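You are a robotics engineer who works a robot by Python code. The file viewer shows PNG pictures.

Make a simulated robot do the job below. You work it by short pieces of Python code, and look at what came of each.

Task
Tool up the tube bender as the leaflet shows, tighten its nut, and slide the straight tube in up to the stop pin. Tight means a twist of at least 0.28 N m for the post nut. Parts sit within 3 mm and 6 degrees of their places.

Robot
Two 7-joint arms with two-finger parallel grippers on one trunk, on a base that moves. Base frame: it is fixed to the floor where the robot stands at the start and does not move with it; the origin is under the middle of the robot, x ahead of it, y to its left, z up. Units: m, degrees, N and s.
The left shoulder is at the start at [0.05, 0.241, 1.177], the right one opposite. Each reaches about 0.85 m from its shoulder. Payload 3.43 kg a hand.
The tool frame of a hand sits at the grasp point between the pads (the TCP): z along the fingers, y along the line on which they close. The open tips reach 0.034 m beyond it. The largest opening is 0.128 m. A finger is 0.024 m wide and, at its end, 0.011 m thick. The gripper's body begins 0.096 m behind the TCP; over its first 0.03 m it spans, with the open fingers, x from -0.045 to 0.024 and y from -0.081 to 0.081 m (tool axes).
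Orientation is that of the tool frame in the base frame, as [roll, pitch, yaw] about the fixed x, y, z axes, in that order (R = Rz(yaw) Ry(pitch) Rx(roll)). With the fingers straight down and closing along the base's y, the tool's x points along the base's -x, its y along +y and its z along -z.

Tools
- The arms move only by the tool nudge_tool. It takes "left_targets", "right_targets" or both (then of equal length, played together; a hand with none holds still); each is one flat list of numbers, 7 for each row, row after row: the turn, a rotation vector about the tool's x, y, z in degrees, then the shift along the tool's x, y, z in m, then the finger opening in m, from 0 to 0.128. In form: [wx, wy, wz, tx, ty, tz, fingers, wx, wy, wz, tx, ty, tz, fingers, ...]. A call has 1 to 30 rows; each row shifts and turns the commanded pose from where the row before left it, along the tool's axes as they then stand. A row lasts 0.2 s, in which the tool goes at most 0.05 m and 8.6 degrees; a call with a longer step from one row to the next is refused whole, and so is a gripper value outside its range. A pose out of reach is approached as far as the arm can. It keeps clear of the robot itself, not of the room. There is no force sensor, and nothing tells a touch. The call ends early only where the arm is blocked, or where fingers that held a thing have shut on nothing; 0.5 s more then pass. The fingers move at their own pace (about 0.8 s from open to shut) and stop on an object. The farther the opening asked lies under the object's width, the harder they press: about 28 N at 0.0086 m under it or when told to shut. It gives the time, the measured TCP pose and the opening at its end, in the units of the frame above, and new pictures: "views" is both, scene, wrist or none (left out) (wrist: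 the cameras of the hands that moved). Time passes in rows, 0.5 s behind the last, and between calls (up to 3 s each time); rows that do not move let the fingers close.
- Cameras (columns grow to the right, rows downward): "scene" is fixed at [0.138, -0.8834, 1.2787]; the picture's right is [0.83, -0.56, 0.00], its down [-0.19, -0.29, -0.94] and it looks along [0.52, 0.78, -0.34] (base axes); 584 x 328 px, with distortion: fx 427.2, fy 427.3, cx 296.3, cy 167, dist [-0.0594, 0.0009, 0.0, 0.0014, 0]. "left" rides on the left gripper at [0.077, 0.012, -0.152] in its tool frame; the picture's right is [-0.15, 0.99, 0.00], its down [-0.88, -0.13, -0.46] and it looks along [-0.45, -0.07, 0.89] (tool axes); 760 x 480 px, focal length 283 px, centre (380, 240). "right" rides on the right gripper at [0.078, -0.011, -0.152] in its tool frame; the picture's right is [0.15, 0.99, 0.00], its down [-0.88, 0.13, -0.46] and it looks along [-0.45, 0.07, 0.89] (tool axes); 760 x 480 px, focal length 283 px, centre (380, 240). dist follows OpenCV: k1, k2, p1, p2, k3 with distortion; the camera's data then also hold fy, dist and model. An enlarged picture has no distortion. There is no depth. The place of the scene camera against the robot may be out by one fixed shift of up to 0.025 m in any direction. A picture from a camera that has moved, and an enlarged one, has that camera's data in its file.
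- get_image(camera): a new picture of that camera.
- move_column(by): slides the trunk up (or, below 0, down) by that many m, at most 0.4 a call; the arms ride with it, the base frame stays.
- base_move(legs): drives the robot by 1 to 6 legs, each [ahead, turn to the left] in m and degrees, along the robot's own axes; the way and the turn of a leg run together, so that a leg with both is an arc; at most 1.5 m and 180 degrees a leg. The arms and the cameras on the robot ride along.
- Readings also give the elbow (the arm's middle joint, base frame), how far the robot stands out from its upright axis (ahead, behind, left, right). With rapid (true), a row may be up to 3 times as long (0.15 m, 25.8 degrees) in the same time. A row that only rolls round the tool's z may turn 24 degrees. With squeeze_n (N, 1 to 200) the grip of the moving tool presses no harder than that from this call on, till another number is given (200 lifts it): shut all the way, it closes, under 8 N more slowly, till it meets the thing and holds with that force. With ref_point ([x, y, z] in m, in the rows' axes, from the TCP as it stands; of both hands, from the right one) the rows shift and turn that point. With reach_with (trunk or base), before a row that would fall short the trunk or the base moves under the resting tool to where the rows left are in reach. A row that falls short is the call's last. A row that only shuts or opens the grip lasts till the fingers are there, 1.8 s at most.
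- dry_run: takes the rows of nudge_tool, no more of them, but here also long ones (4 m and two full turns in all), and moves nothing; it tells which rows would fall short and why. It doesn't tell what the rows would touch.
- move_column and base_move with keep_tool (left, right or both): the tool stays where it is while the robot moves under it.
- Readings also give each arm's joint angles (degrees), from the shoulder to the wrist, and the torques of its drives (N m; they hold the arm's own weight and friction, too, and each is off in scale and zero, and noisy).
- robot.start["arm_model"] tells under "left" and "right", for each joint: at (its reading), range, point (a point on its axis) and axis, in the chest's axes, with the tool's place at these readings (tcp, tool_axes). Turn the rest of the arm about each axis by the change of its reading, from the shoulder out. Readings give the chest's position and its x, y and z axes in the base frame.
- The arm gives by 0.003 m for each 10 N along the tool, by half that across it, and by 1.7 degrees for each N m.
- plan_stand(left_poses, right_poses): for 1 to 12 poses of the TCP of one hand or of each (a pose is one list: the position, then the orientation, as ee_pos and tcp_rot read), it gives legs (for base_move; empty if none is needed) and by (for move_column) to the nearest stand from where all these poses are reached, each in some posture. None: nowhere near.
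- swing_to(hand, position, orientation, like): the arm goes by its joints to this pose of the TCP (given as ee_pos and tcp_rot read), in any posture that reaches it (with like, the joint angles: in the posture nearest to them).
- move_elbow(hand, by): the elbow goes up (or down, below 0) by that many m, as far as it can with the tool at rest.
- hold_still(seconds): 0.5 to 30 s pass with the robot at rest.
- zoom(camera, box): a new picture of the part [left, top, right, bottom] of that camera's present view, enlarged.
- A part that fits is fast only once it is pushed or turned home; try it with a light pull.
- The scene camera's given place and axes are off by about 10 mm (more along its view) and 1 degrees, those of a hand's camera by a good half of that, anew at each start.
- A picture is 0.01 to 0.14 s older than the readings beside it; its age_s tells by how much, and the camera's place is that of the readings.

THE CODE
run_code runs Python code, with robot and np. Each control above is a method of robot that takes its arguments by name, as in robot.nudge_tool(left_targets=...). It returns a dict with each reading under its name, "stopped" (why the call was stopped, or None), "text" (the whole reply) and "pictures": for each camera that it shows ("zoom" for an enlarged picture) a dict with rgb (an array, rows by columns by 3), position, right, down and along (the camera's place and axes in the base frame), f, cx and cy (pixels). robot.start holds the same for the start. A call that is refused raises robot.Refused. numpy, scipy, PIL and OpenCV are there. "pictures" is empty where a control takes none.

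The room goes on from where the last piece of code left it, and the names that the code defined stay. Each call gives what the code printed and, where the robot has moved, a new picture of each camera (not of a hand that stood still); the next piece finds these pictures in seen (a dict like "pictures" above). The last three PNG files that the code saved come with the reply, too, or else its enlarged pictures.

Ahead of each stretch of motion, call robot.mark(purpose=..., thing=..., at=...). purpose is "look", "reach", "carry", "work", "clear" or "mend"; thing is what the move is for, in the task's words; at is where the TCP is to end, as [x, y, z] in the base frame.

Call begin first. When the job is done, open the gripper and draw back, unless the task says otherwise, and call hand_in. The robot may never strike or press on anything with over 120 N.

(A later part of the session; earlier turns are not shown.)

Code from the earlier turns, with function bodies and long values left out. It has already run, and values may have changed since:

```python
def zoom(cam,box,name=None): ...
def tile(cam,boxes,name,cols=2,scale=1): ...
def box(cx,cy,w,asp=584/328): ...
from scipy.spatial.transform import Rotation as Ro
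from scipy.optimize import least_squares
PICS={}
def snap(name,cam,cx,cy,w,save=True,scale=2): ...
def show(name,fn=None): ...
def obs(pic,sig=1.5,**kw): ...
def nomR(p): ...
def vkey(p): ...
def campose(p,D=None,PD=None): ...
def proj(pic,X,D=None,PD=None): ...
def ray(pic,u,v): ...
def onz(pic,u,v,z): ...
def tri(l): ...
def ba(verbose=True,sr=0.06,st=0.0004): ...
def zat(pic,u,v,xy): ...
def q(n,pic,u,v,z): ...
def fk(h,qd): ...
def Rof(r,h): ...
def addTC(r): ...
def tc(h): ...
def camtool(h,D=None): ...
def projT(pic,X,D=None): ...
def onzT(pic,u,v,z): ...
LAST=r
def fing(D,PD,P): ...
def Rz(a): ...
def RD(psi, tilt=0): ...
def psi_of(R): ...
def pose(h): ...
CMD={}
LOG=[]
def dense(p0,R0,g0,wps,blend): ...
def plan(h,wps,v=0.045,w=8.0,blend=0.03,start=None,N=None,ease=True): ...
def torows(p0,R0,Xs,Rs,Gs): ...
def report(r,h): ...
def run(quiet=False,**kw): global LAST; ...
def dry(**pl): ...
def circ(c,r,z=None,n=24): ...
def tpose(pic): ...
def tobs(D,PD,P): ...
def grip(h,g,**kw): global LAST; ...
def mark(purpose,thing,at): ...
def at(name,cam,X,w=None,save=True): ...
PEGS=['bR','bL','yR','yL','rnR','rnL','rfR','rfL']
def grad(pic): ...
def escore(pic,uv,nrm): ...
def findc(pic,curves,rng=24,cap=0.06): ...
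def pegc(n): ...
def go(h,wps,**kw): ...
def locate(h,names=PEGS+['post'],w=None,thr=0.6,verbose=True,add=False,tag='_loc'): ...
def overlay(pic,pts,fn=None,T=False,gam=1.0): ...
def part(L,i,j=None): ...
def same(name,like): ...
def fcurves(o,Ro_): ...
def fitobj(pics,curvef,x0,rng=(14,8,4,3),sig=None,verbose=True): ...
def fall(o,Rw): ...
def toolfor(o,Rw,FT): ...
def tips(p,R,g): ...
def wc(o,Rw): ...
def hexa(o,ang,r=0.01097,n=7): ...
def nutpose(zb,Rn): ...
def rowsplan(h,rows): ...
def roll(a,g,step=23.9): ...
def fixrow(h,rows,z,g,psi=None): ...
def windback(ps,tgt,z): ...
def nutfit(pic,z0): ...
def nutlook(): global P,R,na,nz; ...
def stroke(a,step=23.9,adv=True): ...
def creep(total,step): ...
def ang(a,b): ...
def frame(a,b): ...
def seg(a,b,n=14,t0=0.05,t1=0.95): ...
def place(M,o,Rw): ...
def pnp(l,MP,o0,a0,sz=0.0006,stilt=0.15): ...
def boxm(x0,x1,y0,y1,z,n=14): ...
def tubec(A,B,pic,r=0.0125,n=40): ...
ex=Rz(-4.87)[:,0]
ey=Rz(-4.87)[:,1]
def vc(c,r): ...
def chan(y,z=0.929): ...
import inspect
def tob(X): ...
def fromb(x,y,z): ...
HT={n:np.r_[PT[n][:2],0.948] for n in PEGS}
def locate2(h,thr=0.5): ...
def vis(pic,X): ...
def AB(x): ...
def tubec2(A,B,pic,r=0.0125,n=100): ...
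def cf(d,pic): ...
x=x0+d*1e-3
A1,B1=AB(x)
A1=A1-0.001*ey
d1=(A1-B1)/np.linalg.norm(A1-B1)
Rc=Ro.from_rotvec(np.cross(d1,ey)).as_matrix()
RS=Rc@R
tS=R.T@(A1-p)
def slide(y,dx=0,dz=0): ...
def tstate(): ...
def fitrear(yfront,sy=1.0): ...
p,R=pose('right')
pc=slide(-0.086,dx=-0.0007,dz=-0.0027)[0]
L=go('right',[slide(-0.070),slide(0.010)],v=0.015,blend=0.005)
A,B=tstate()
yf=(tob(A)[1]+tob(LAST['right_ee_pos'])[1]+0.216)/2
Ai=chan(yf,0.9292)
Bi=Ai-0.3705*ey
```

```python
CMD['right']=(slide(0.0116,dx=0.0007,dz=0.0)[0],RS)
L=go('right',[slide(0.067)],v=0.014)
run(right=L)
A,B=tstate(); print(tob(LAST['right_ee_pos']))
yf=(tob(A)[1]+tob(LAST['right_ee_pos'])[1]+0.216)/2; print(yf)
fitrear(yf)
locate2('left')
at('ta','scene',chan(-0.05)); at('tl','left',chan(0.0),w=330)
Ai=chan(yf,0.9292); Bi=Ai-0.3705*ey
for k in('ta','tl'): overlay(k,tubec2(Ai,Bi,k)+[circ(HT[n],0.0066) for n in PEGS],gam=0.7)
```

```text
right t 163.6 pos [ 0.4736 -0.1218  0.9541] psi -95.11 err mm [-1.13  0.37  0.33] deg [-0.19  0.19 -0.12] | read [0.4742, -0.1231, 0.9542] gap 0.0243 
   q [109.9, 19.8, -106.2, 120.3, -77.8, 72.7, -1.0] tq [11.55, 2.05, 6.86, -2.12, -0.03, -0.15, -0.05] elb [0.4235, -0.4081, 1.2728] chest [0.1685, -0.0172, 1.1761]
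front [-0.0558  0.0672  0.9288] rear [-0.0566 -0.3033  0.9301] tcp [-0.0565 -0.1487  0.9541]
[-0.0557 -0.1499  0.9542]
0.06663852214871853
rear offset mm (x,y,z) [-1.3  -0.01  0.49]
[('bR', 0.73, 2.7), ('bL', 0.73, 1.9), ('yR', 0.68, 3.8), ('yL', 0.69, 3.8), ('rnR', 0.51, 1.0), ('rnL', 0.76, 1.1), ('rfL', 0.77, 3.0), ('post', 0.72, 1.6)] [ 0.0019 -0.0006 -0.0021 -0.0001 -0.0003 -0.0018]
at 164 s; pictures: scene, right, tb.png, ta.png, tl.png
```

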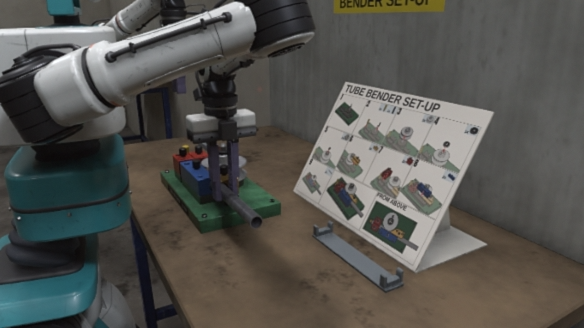

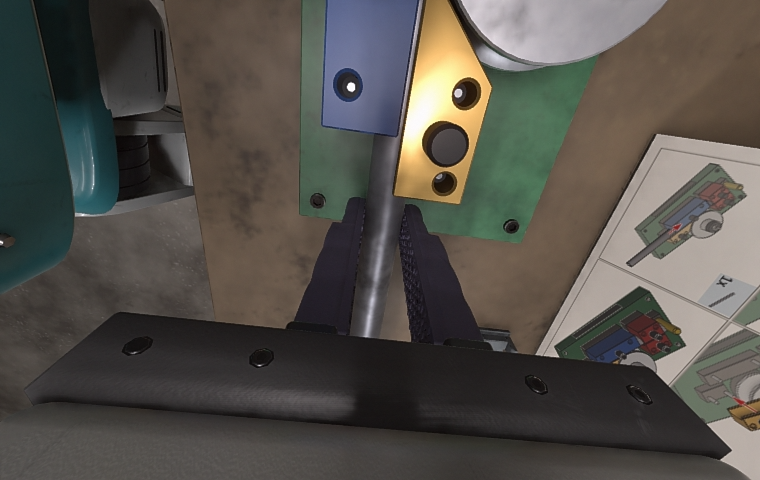

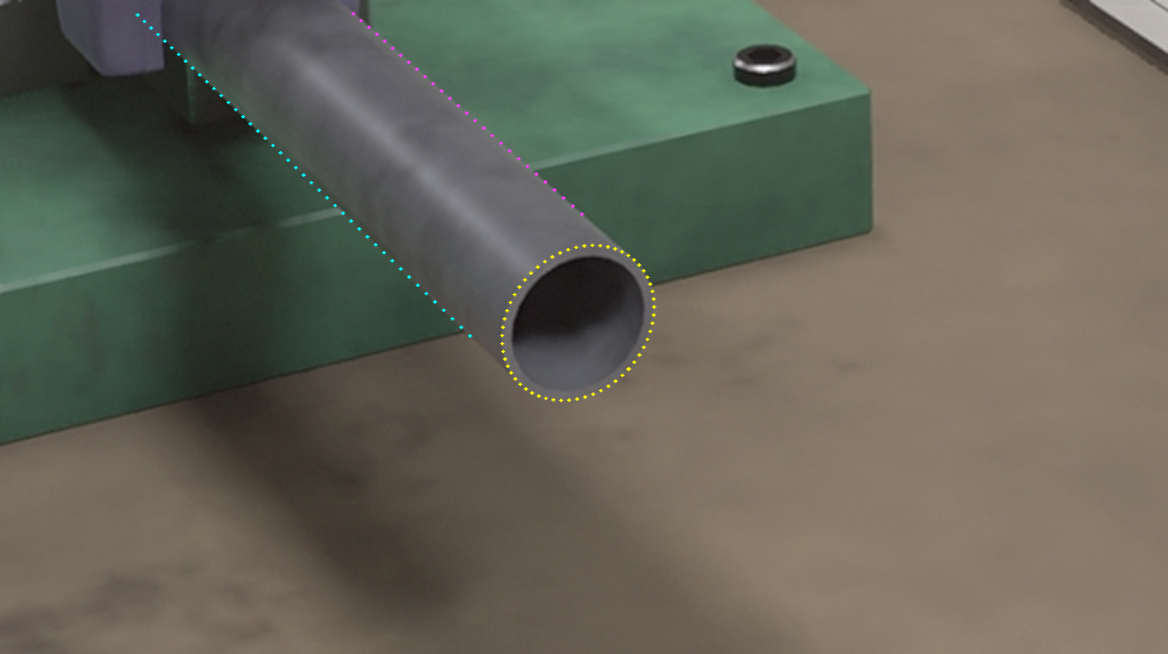

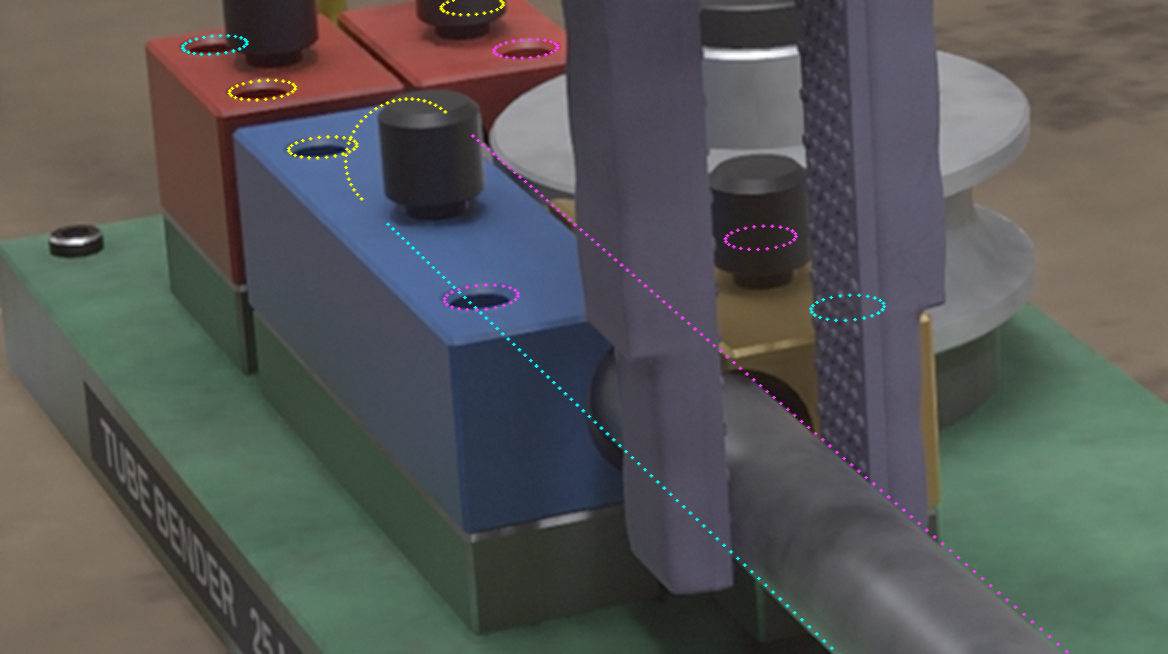

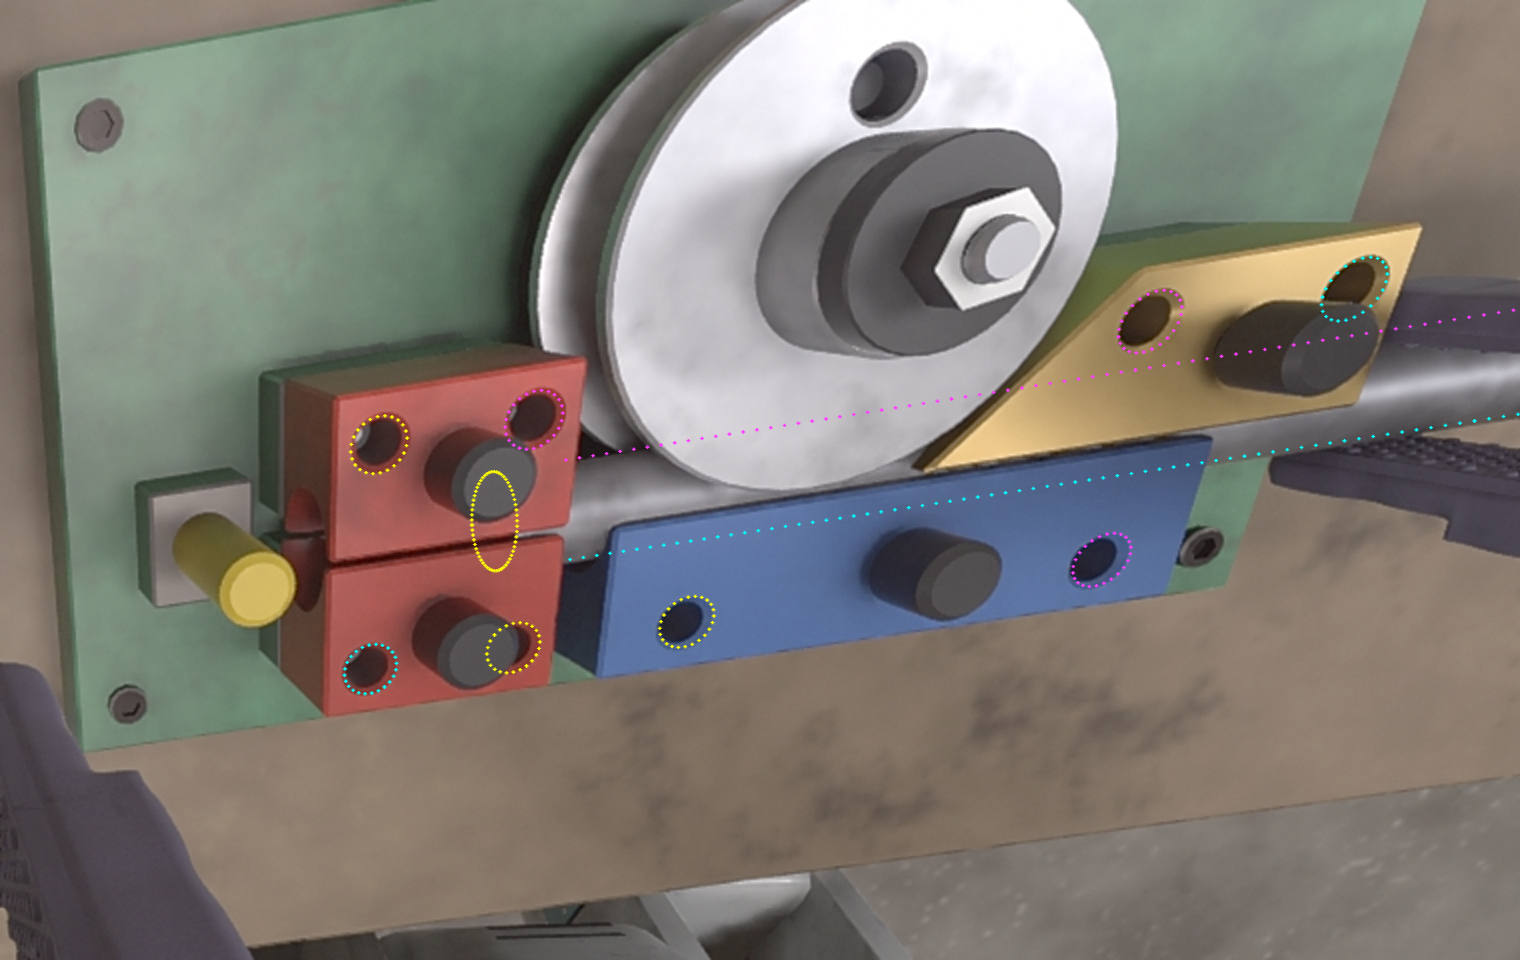

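```python
p2=slide(-0.003)[0]
mark('reach','straight tube',p2)
grip('right',0.040)
p,R=pose('right'); pm=(p+np.array(LAST['right_ee_pos']))/2; print(tob(pm))
CMD['right']=(pm,R)
L=go('right',[(p2,RS,0.040)],v=0.03)
run(right=L)
p,R=pose('right'); print(tob(p),tob(LAST['right_ee_pos']),tob(p2))
fitrear(yf)
snap('rz','right',385,190,253)
```

```text
right t 164.4 pos [ 0.4738 -0.1218  0.9543] psi -95.11 err mm [-0.92  0.39  0.52] deg [-0.18  0.15 -0.13] | read [0.4743, -0.123, 0.9543] gap 0.0404 
   q [109.9, 19.8, -106.2, 120.3, -77.8, 72.7, -1.1] tq [10.26, 1.66, 5.72, -1.88, 0.0, -0.04, 0.02] elb [0.4235, -0.4081, 1.2728] chest [0.1684, -0.0172, 1.1761]
[-0.0559 -0.1492  0.9543]
right t 165.7 pos [ 0.4696 -0.1917  0.9523] psi -95.11 err mm [ 0.79  0.24 -1.44] deg [-0.07  0.2  -0.13] | read [0.47, -0.1926, 0.9531] gap 0.0404 
   q [111.3, 33.6, -109.7, 126.1, -79.6, 73.5, -9.2] tq [10.18, 0.87, 5.82, -1.53, -0.07, -0.05, 0.02] elb [0.3831, -0.4702, 1.2723] chest [0.1684, -0.0172, 1.1765]
[-0.0545 -0.2187  0.9523] [-0.054  -0.2195  0.9531] [-0.0553 -0.219   0.9538]
rear offset mm (x,y,z) [-2.17  0.   -3.76]
at 166 s; pictures: scene, right, tb.png, rz.png
```

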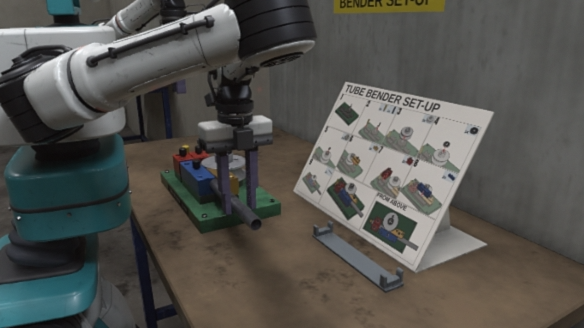

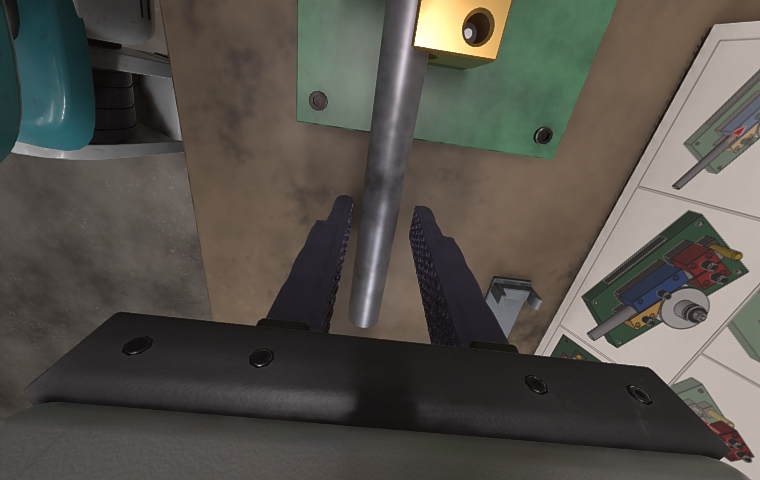

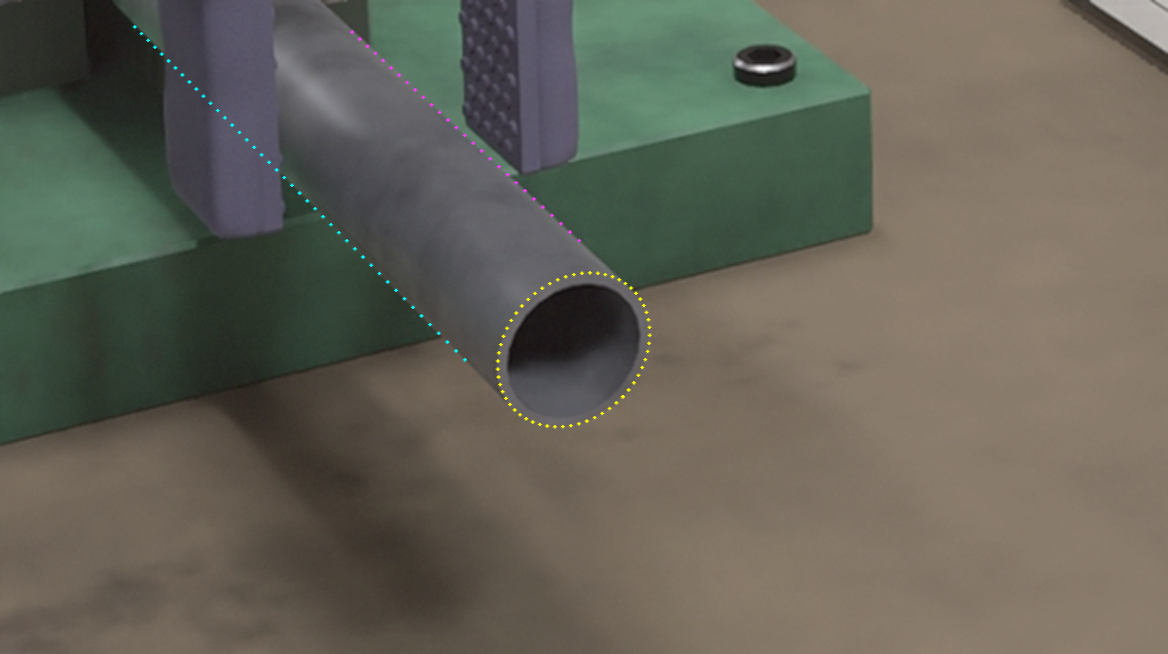

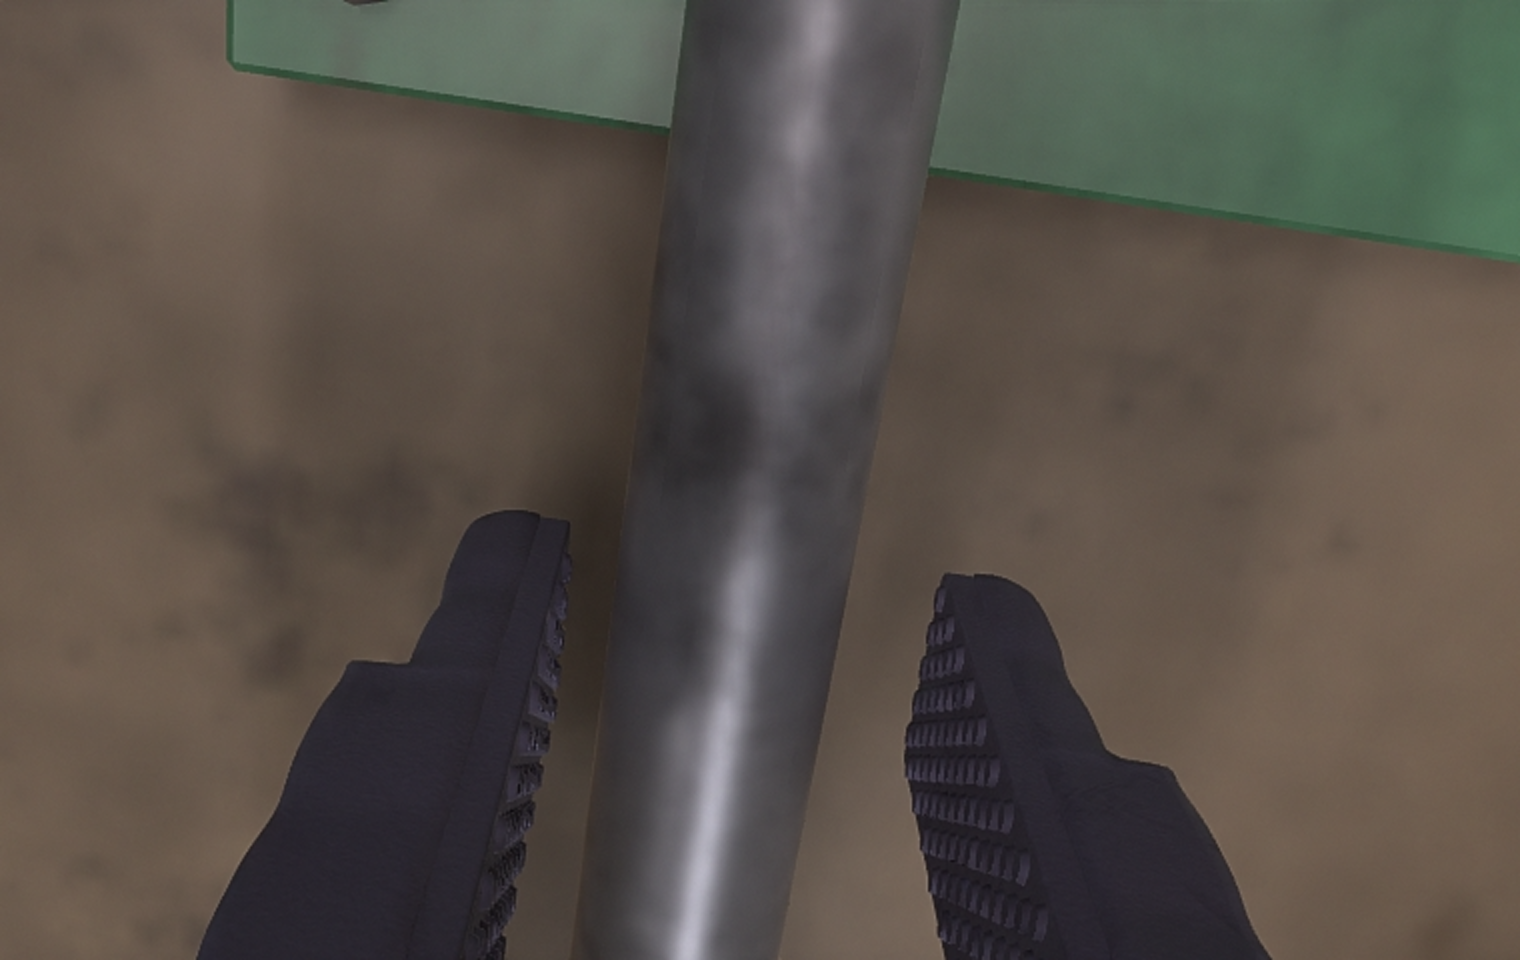

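```python
grip('right',0)
p,R=pose('right'); pm=(p+np.array(LAST['right_ee_pos']))/2; print(tob(pm))
CMD['right']=(pm,R)
rem=0.127-yf
up=np.array([0,0,0.0022])-0.0005*ex
pF=pm+up+ey*(rem+0.0005)
mark('work','straight tube',pF)
s=np.array([0.006,0.019,0.033,0.045,0.053,0.058,rem+0.0005]); f=np.array([0.6,1,1,1,1,1,1])
Xs=pm+s[:,None]*ey+f[:,None]*up
L=torows(pm,R,Xs,np.array([R]*len(s)),np.zeros(len(s)))
print(L['rows']*[1,1,1,1e3,1e3,1e3,1])
run(right=L)
p,R=pose('right'); print(tob(p),tob(LAST['right_ee_pos']),tob(pF))
fitrear(0.127)
locate2('left')
at('ta','scene',chan(0.03)); at('tl','left',chan(0.122))
Ai=chan(0.127,0.9292); Bi=Ai-0.3705*ey
overlay('ta',[circ(HT[n],0.0066) for n in PEGS],gam=0.7); overlay('tl',[tubec2(Ai,Bi,'tl')[2]],gam=0.6);
```

```text
right t 166.4 pos [ 0.4685 -0.192   0.9521] psi -95.01 err mm [-0.27 -0.   -1.61] deg [ 0.06  0.12 -0.02] | read [0.4698, -0.1923, 0.9527] gap 0.024 
   q [111.3, 33.7, -109.6, 126.2, -79.6, 73.4, -9.2] tq [10.5, 0.89, 5.77, -1.81, -0.1, -0.05, 0.1] elb [0.379, -0.4703, 1.267] chest [0.1683, -0.0172, 1.1765]
[-0.0549 -0.2191  0.9524]
[[ 0.      0.      0.      6.0115 -0.3169 -1.2625  0.    ]
 [ 0.      0.      0.     13.0072 -0.233  -0.7563  0.    ]
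 [ 0.      0.      0.     13.9993 -0.0338  0.1327  0.    ]
 [ 0.      0.      0.     11.9994 -0.029   0.1138  0.    ]
 [ 0.      0.      0.      7.9996 -0.0193  0.0759  0.    ]
 [ 0.      0.      0.      4.9998 -0.0121  0.0474  0.    ]
 [ 0.      0.      0.      2.8613 -0.0069  0.0271  0.    ]]
right t 168.3 pos [ 0.4741 -0.1333  0.9557] psi -94.87 err mm [ 0.24 -1.85  1.09] deg [0.02 0.08 0.14] | read [0.4759, -0.1331, 0.9547] gap 0.024 
   q [109.8, 22.0, -106.2, 120.9, -78.0, 73.2, -2.7] tq [11.15, 1.23, 6.9, -2.88, 0.0, -0.31, 0.07] elb [0.4187, -0.4203, 1.2734] chest [0.1684, -0.0173, 1.1765]
[-0.055  -0.1601  0.9557] [-0.0532 -0.1597  0.9547] [-0.0554 -0.1583  0.9546]
rear offset mm (x,y,z) [ 1.2  -0.02  0.72]
[('bR', 0.73, 3.2), ('bL', 0.75, 1.6), ('yR', 0.68, 2.5), ('yL', 0.68, 2.8), ('rnR', 0.51, 1.5), ('rnL', 0.76, 0.5), ('rfL', 0.77, 3.1), ('post', 0.75, 3.0)] [ 0.0013 -0.0003 -0.0027 -0.0001 -0.0006 -0.0029]
at 168 s; pictures: scene, right, tb.png, ta.png, tl.png
```

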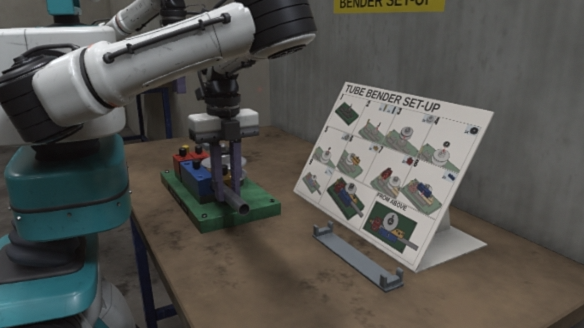

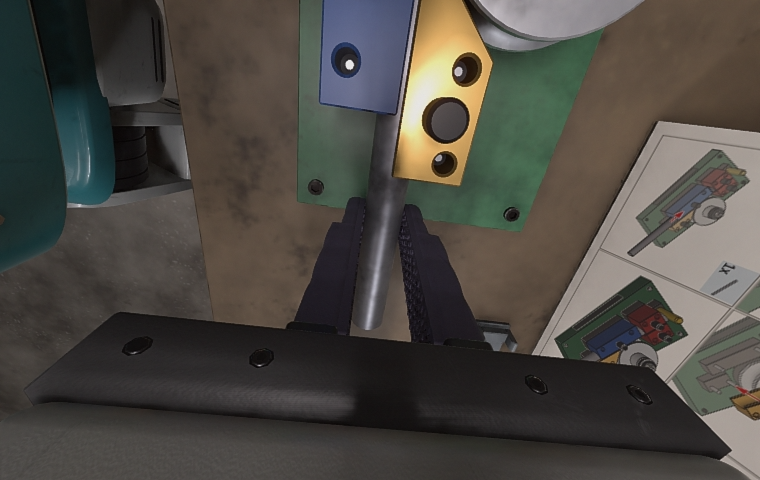

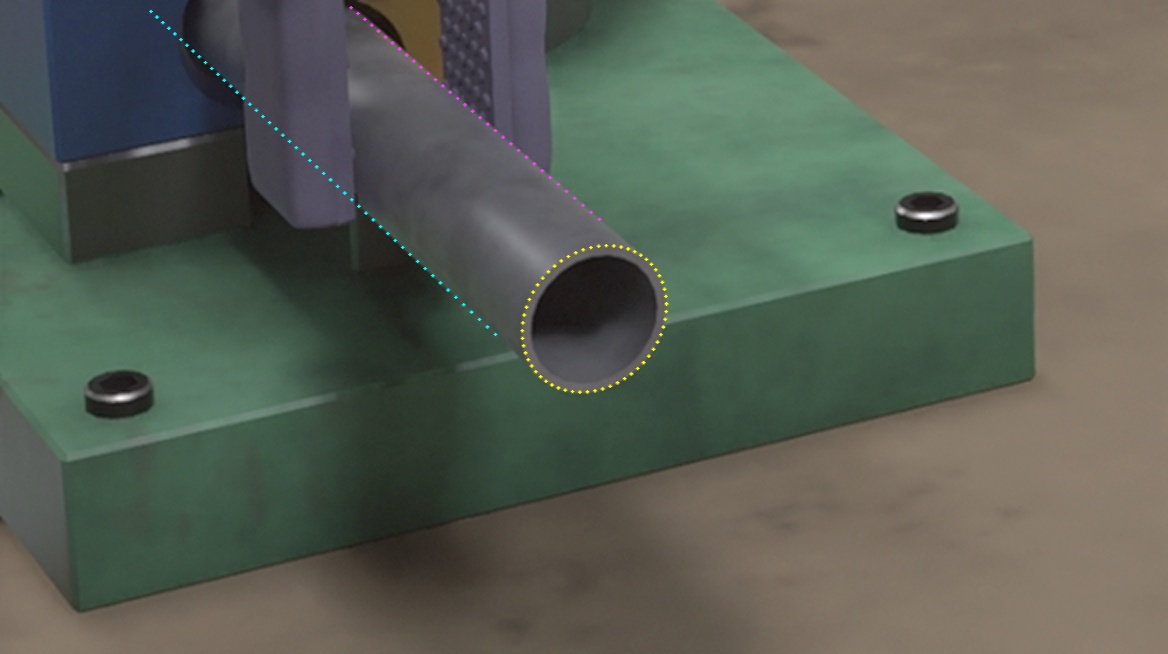

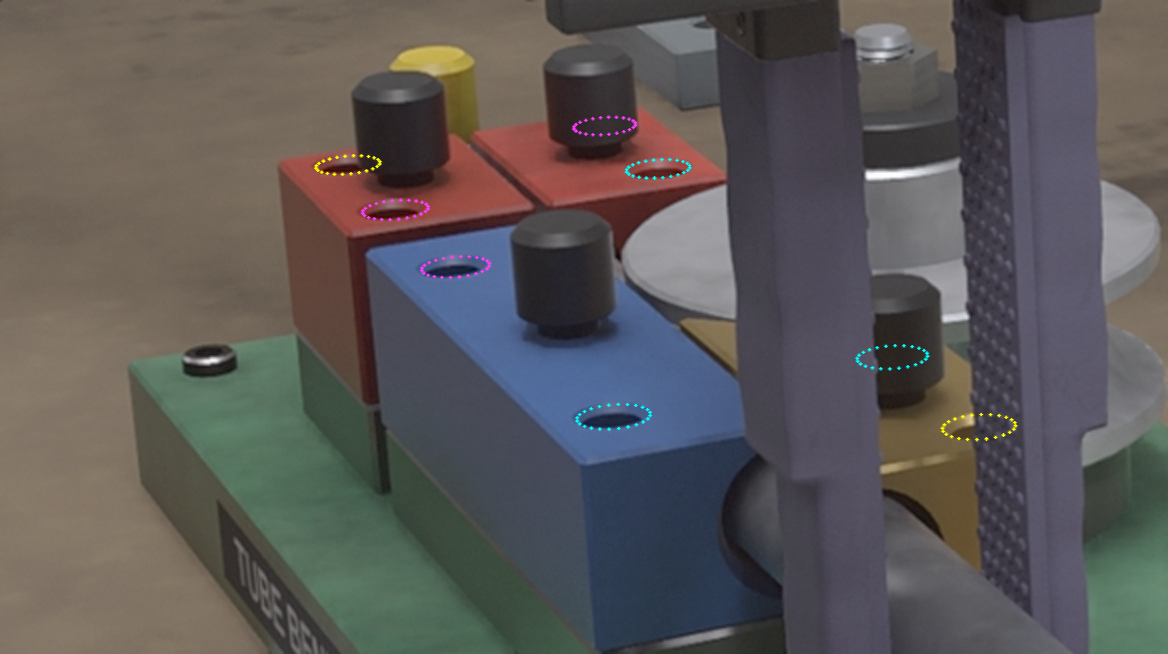

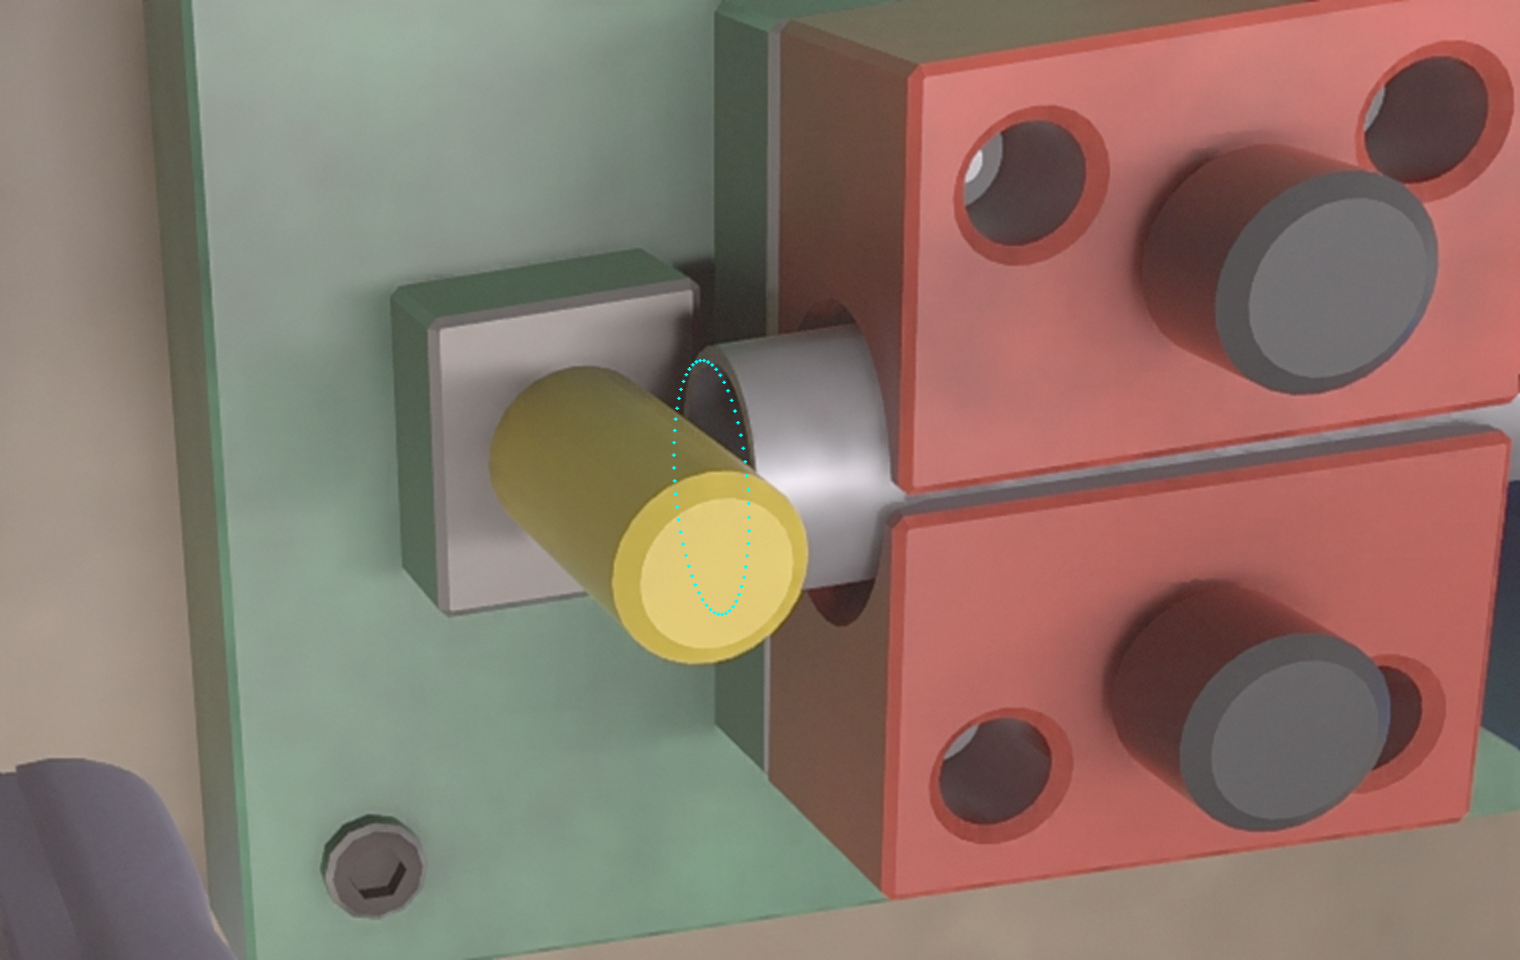

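```python
def gapm(pic='tl'):
    def arcs(d):
        d=np.array(d)*1e-3
        base=circ(fromb(-0.055+d[0],0.136+d[1],0.910),0.009+d[2],n=60)
        top=circ(fromb(-0.055+d[3],0.136+d[4],0.958),0.009+d[2],n=60)
        top2=circ(fromb(-0.055+d[3],0.136+d[4],0.960),0.007+d[7],n=60)
        t=np.radians(np.linspace(-25,50,30)); E=fromb(-0.055+d[5],0.127+d[6],0.929)+0.01245*(np.cos(t)[:,None]*ex+np.sin(t)[:,None]*np.array([0,0,1.]))
        s1=seg(fromb(-0.055+d[5],0.125,0.929),fromb(-0.055+d[5],0.117,0.929),10)
        return base,top,top2,E
    b0=arcs(np.zeros(8))[0]; c=campose(PICS[pic])[1]; ctr=b0.mean(0)
    m=((b0-ctr)[:,:2]@(c-ctr)[:2])/np.linalg.norm((c-ctr)[:2])>0.003
    idx=np.where(m)[0]
    if m[0] and m[-1]:
        k=np.where(~m)[0][-1]+1; idx=np.r_[np.arange(k,60),np.arange(0,np.where(~m)[0][0])]
    def c_(d,p_): a=arcs(d); return [a[0][idx],a[1],a[2],a[3]]
    d=fitobj([pic],c_,np.array([0,0,0,0,0,1.0,-0.7,0]),rng=(12,6,4,3),sig=np.full(8,5.))
    overlay(pic,c_(d,pic),gam=0.6)
    yp=lambda z:136+d[1]+(d[4]-d[1])*(z-0.91)/0.048-9-d[2]
    print('gap mm bottom/top',yp(0.9165)-127-d[6],yp(0.9415)-127-d[6]); return d
gapm();
```

```text
fit [ 0.4737 -0.634   0.0006  0.8171 -0.3848  1.3147 -0.8637 -0.0198] med 0.2377711035677607
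gap mm bottom/top 0.26288962210316347 0.39264171379770507
at 168 s; pictures: tl.png
```

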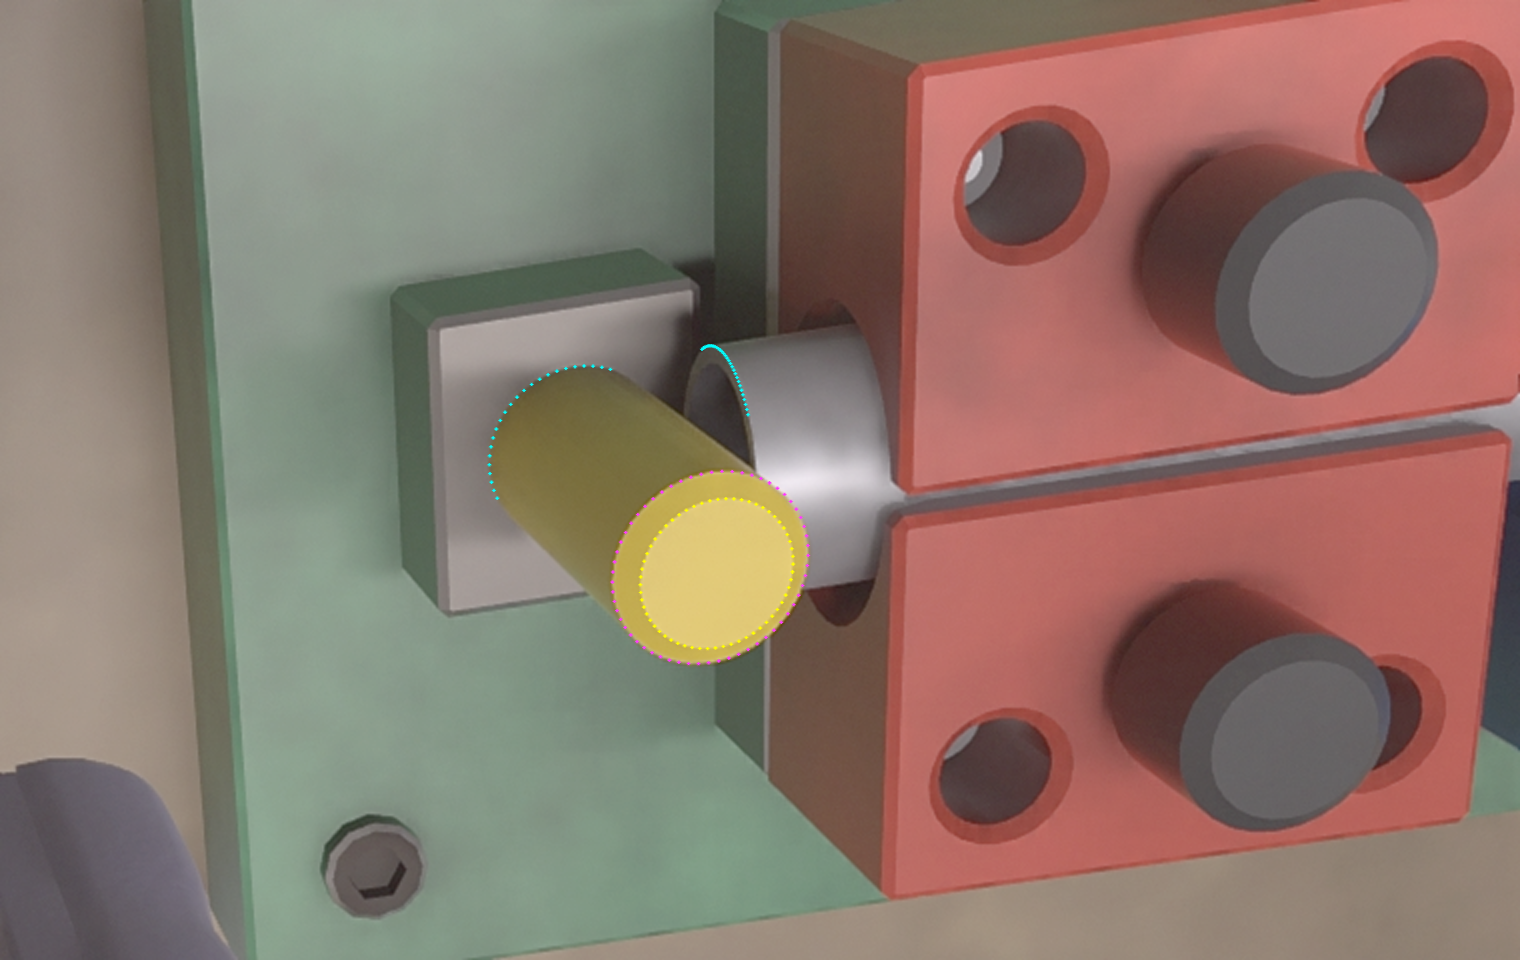

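```python
p,R=pose('right'); CMD['right']=(p,R)
pF=p+ey*0.0015-0.0005*ex-[0,0,0.0004]
mark('work','straight tube',pF)
L=go('right',[(pF,R,0)])
print(L['rows']*[1,1,1,1e3,1e3,1e3,1])
run(right=L)
p,R=pose('right'); print(tob(p),tob(LAST['right_ee_pos']),tob(pF))
locate2('left'); at('tl','left',chan(0.122)); gapm(); fitrear(0.127);
```

```text
[[-0.     -0.      0.      1.496  -0.4986  0.4163  0.    ]]
right t 168.9 pos [ 0.4747 -0.1316  0.956 ] psi -95.09 err mm [1.05 0.21 0.67] deg [-0.05  0.01 -0.22] | read [0.4751, -0.1308, 0.9552] gap 0.024 
   q [109.8, 21.7, -106.1, 120.9, -78.0, 73.1, -2.3] tq [11.63, 0.97, 7.03, -2.33, 0.04, -0.29, -0.02] elb [0.4195, -0.418, 1.2716] chest [0.1685, -0.0172, 1.1765]
[-0.0545 -0.1583  0.956 ] [-0.0542 -0.1575  0.9552] [-0.0555 -0.1586  0.9553]
[('bR', 0.73, 3.0), ('bL', 0.75, 2.6), ('yR', 0.68, 2.5), ('yL', 0.67, 2.0), ('rnL', 0.76, 2.1), ('rfR', 0.79, 3.8), ('rfL', 0.77, 2.0), ('post', 0.75, 3.6)] [ 0.0019  0.0005 -0.0015 -0.0002 -0.0002 -0.0023]
fit [ 0.9049  1.3655 -1.0251  0.1917  0.8788  1.1545 -0.6314  0.268 ] med 0.5330529678155217
gap mm bottom/top 2.9560756279028526 2.7025732898295205
rear offset mm (x,y,z) [ 0.3  -0.01  1.15]
at 169 s; pictures: scene, tl.png, tb.png
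```

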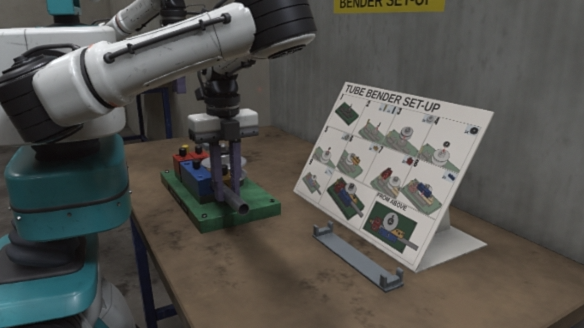

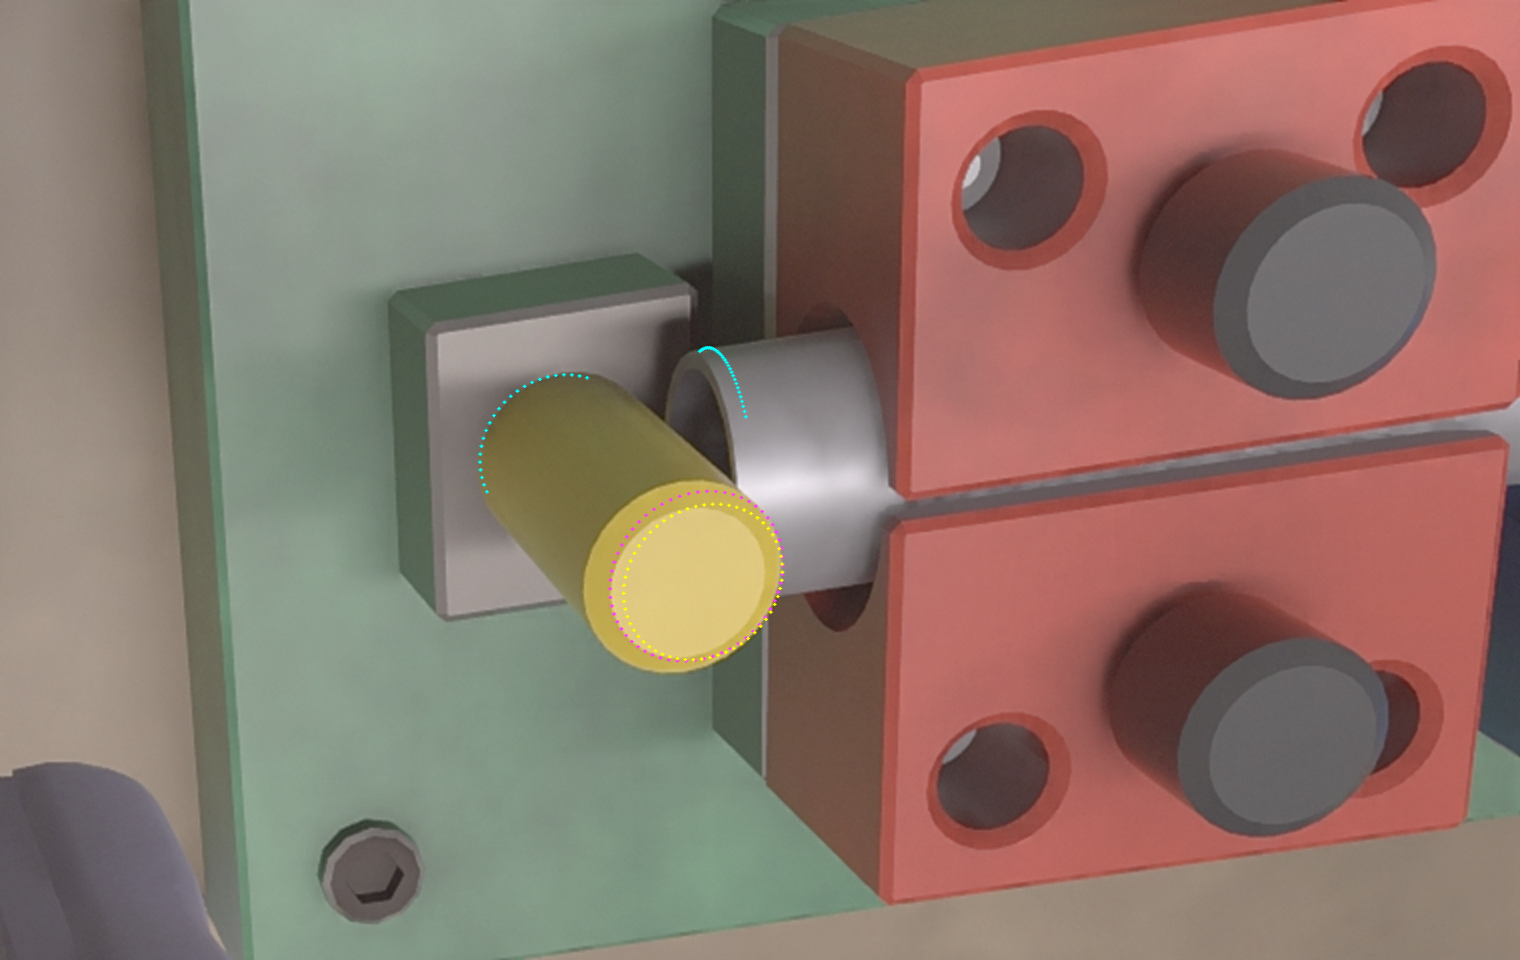

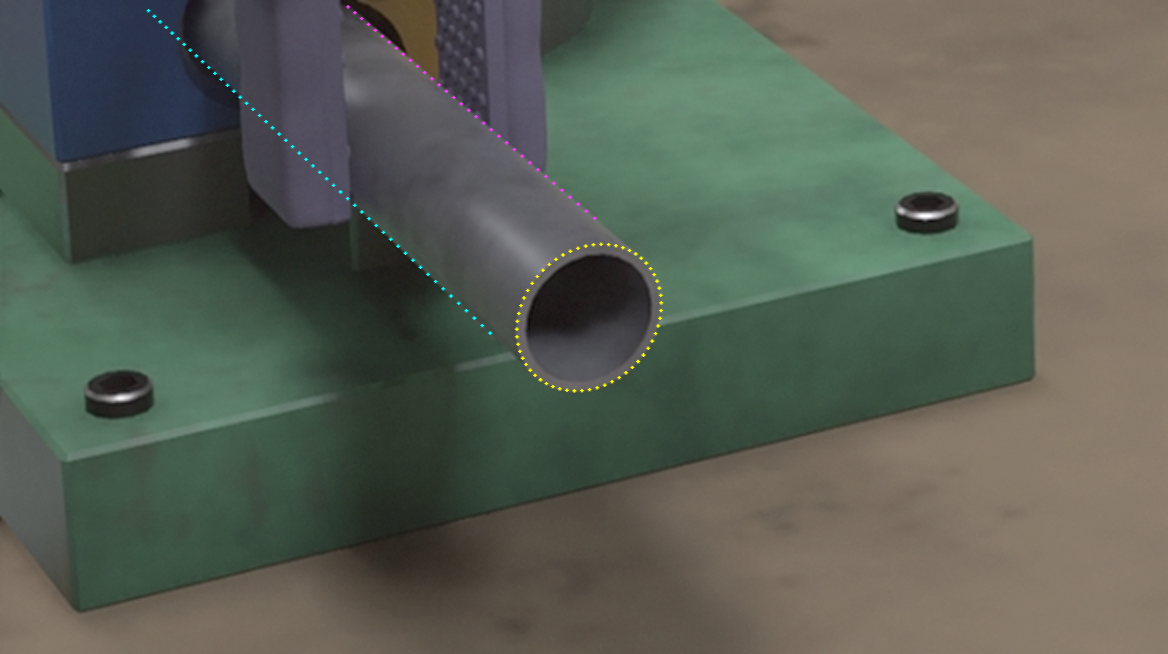

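```python
def gapm(pic='tl',d0=None):
    def arcs(d):
        d=np.array(d)*1e-3
        pb=fromb(-0.055+d[0],0.136+d[1],0.910); pt=fromb(-0.055+d[2],0.136+d[3],0.960); a=(pt-pb)/np.linalg.norm(pt-pb)
        u=np.cross(ey,a); u/=np.linalg.norm(u); v=np.cross(a,u)
        def cc(c,r,t): t=np.radians(t); return c+r*(np.cos(t)[:,None]*u+np.sin(t)[:,None]*v)
        t=np.radians(np.linspace(-25,50,30)); E=fromb(-0.055+d[4],0.127+d[5],0.929)+0.01245*(np.cos(t)[:,None]*ex+np.sin(t)[:,None]*np.array([0,0,1.]))
        return [cc(pb,0.009,np.linspace(-30,100,24)),cc(pt-0.002*a,0.009,np.linspace(0,360,60)),cc(pt,0.007,np.linspace(0,360,60)),E]
    d=fitobj([pic],lambda d,p_:arcs(d),np.array(d0,float),rng=(8,5,3),sig=np.full(6,5.))
    boss=[fromb(-0.055+a*0.0145,0.136+b*0.0135,0.910) for a in(-1,1) for b in(-1,1)]
    overlay(pic,arcs(d)+boss+[circ(HT[n],0.0066) for n in PEGS],gam=0.6)
    yp=lambda z:136+d[1]+(d[3]-d[1])*(z-0.91)/0.05-9
    print('gap mm bottom/top',yp(0.9165)-127-d[5],yp(0.9415)-127-d[5],'tilt',np.degrees(np.hypot(d[2]-d[0],d[3]-d[1])/50)); return d
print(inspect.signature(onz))
tp=tob(onz('tl',(688,583),0.960)) if len(inspect.signature(onz).parameters)==3 else tob(onz('tl',688,583,0.960))
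print(tp)
gapm(d0=[0.4,0.4,(tp[0]+0.055)*1e3,(tp[1]-0.136)*1e3,1.0,0.7]);
```

```text
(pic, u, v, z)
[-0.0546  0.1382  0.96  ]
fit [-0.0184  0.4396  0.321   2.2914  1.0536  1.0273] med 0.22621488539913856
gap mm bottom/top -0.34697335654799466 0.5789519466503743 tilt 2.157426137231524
at 169 s; pictures: tl.png
```

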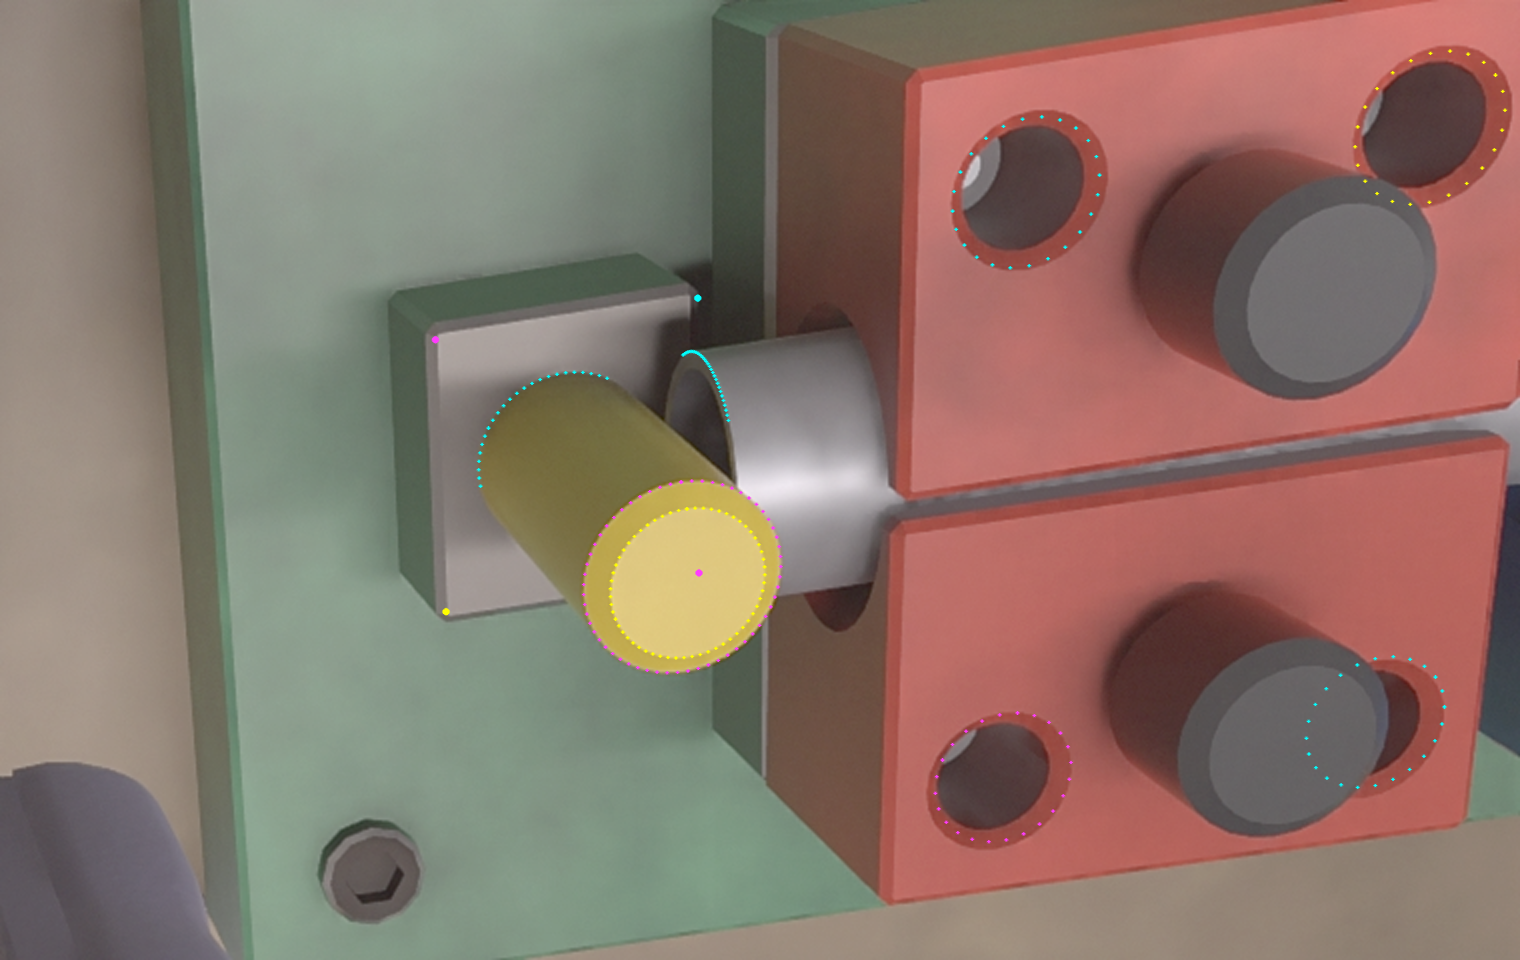

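```python
p,R=pose('right'); CMD['right']=(p,R)
pF=p-ey*0.0010-[0,0,0.0005]
mark('work','straight tube',pF)
L=go('right',[(pF,R,0)])
run(right=L)
locate2('left'); at('tl','left',chan(0.122))
def pintop(pic='tl'):
    X=fromb(-0.055,0.136,0.960); b,sc=findc(pic,[circ(X,0.007),circ(X-[0,0,0.002],0.009)],rng=40)
    u=proj(pic,X)+b; return tob(onz(pic,u[0],u[1],0.960))
tp=pintop(); print(tp)
gapm(d0=[0.2,0.2,(tp[0]+0.055)*1e3,(tp[1]-0.136)*1e3,1.0,0.2]);
```

```text
right t 169.5 pos [ 0.4741 -0.1319  0.9544] psi -95.01 err mm [-0.53  0.69 -1.04] deg [ 0.03 -0.11  0.07] | read [0.4753, -0.1319, 0.954] gap 0.024 
   q [109.7, 21.8, -106.2, 120.9, -78.1, 73.1, -2.4] tq [11.71, 2.19, 6.86, -2.03, 0.01, -0.23, 0.0] elb [0.4195, -0.418, 1.2716] chest [0.1684, -0.0172, 1.1765]
[('bR', 0.76, 2.7), ('bL', 0.75, 2.5), ('yR', 0.68, 1.8), ('yL', 0.66, 2.6), ('rnL', 0.76, 1.1), ('rfL', 0.78, 3.5), ('post', 0.74, 1.6)] [ 0.0019  0.0001 -0.0025 -0.0002 -0.0007 -0.0024]
[-0.0545  0.1364  0.96  ]
fit [ 0.1809 -0.2667  0.4885  0.4106  1.1275  0.3898] med 0.23630000421383024
gap mm bottom/top -0.568444711587319 -0.22976357245781348 tilt 0.8524951187663836
at 170 s; pictures: scene, tl.png
```

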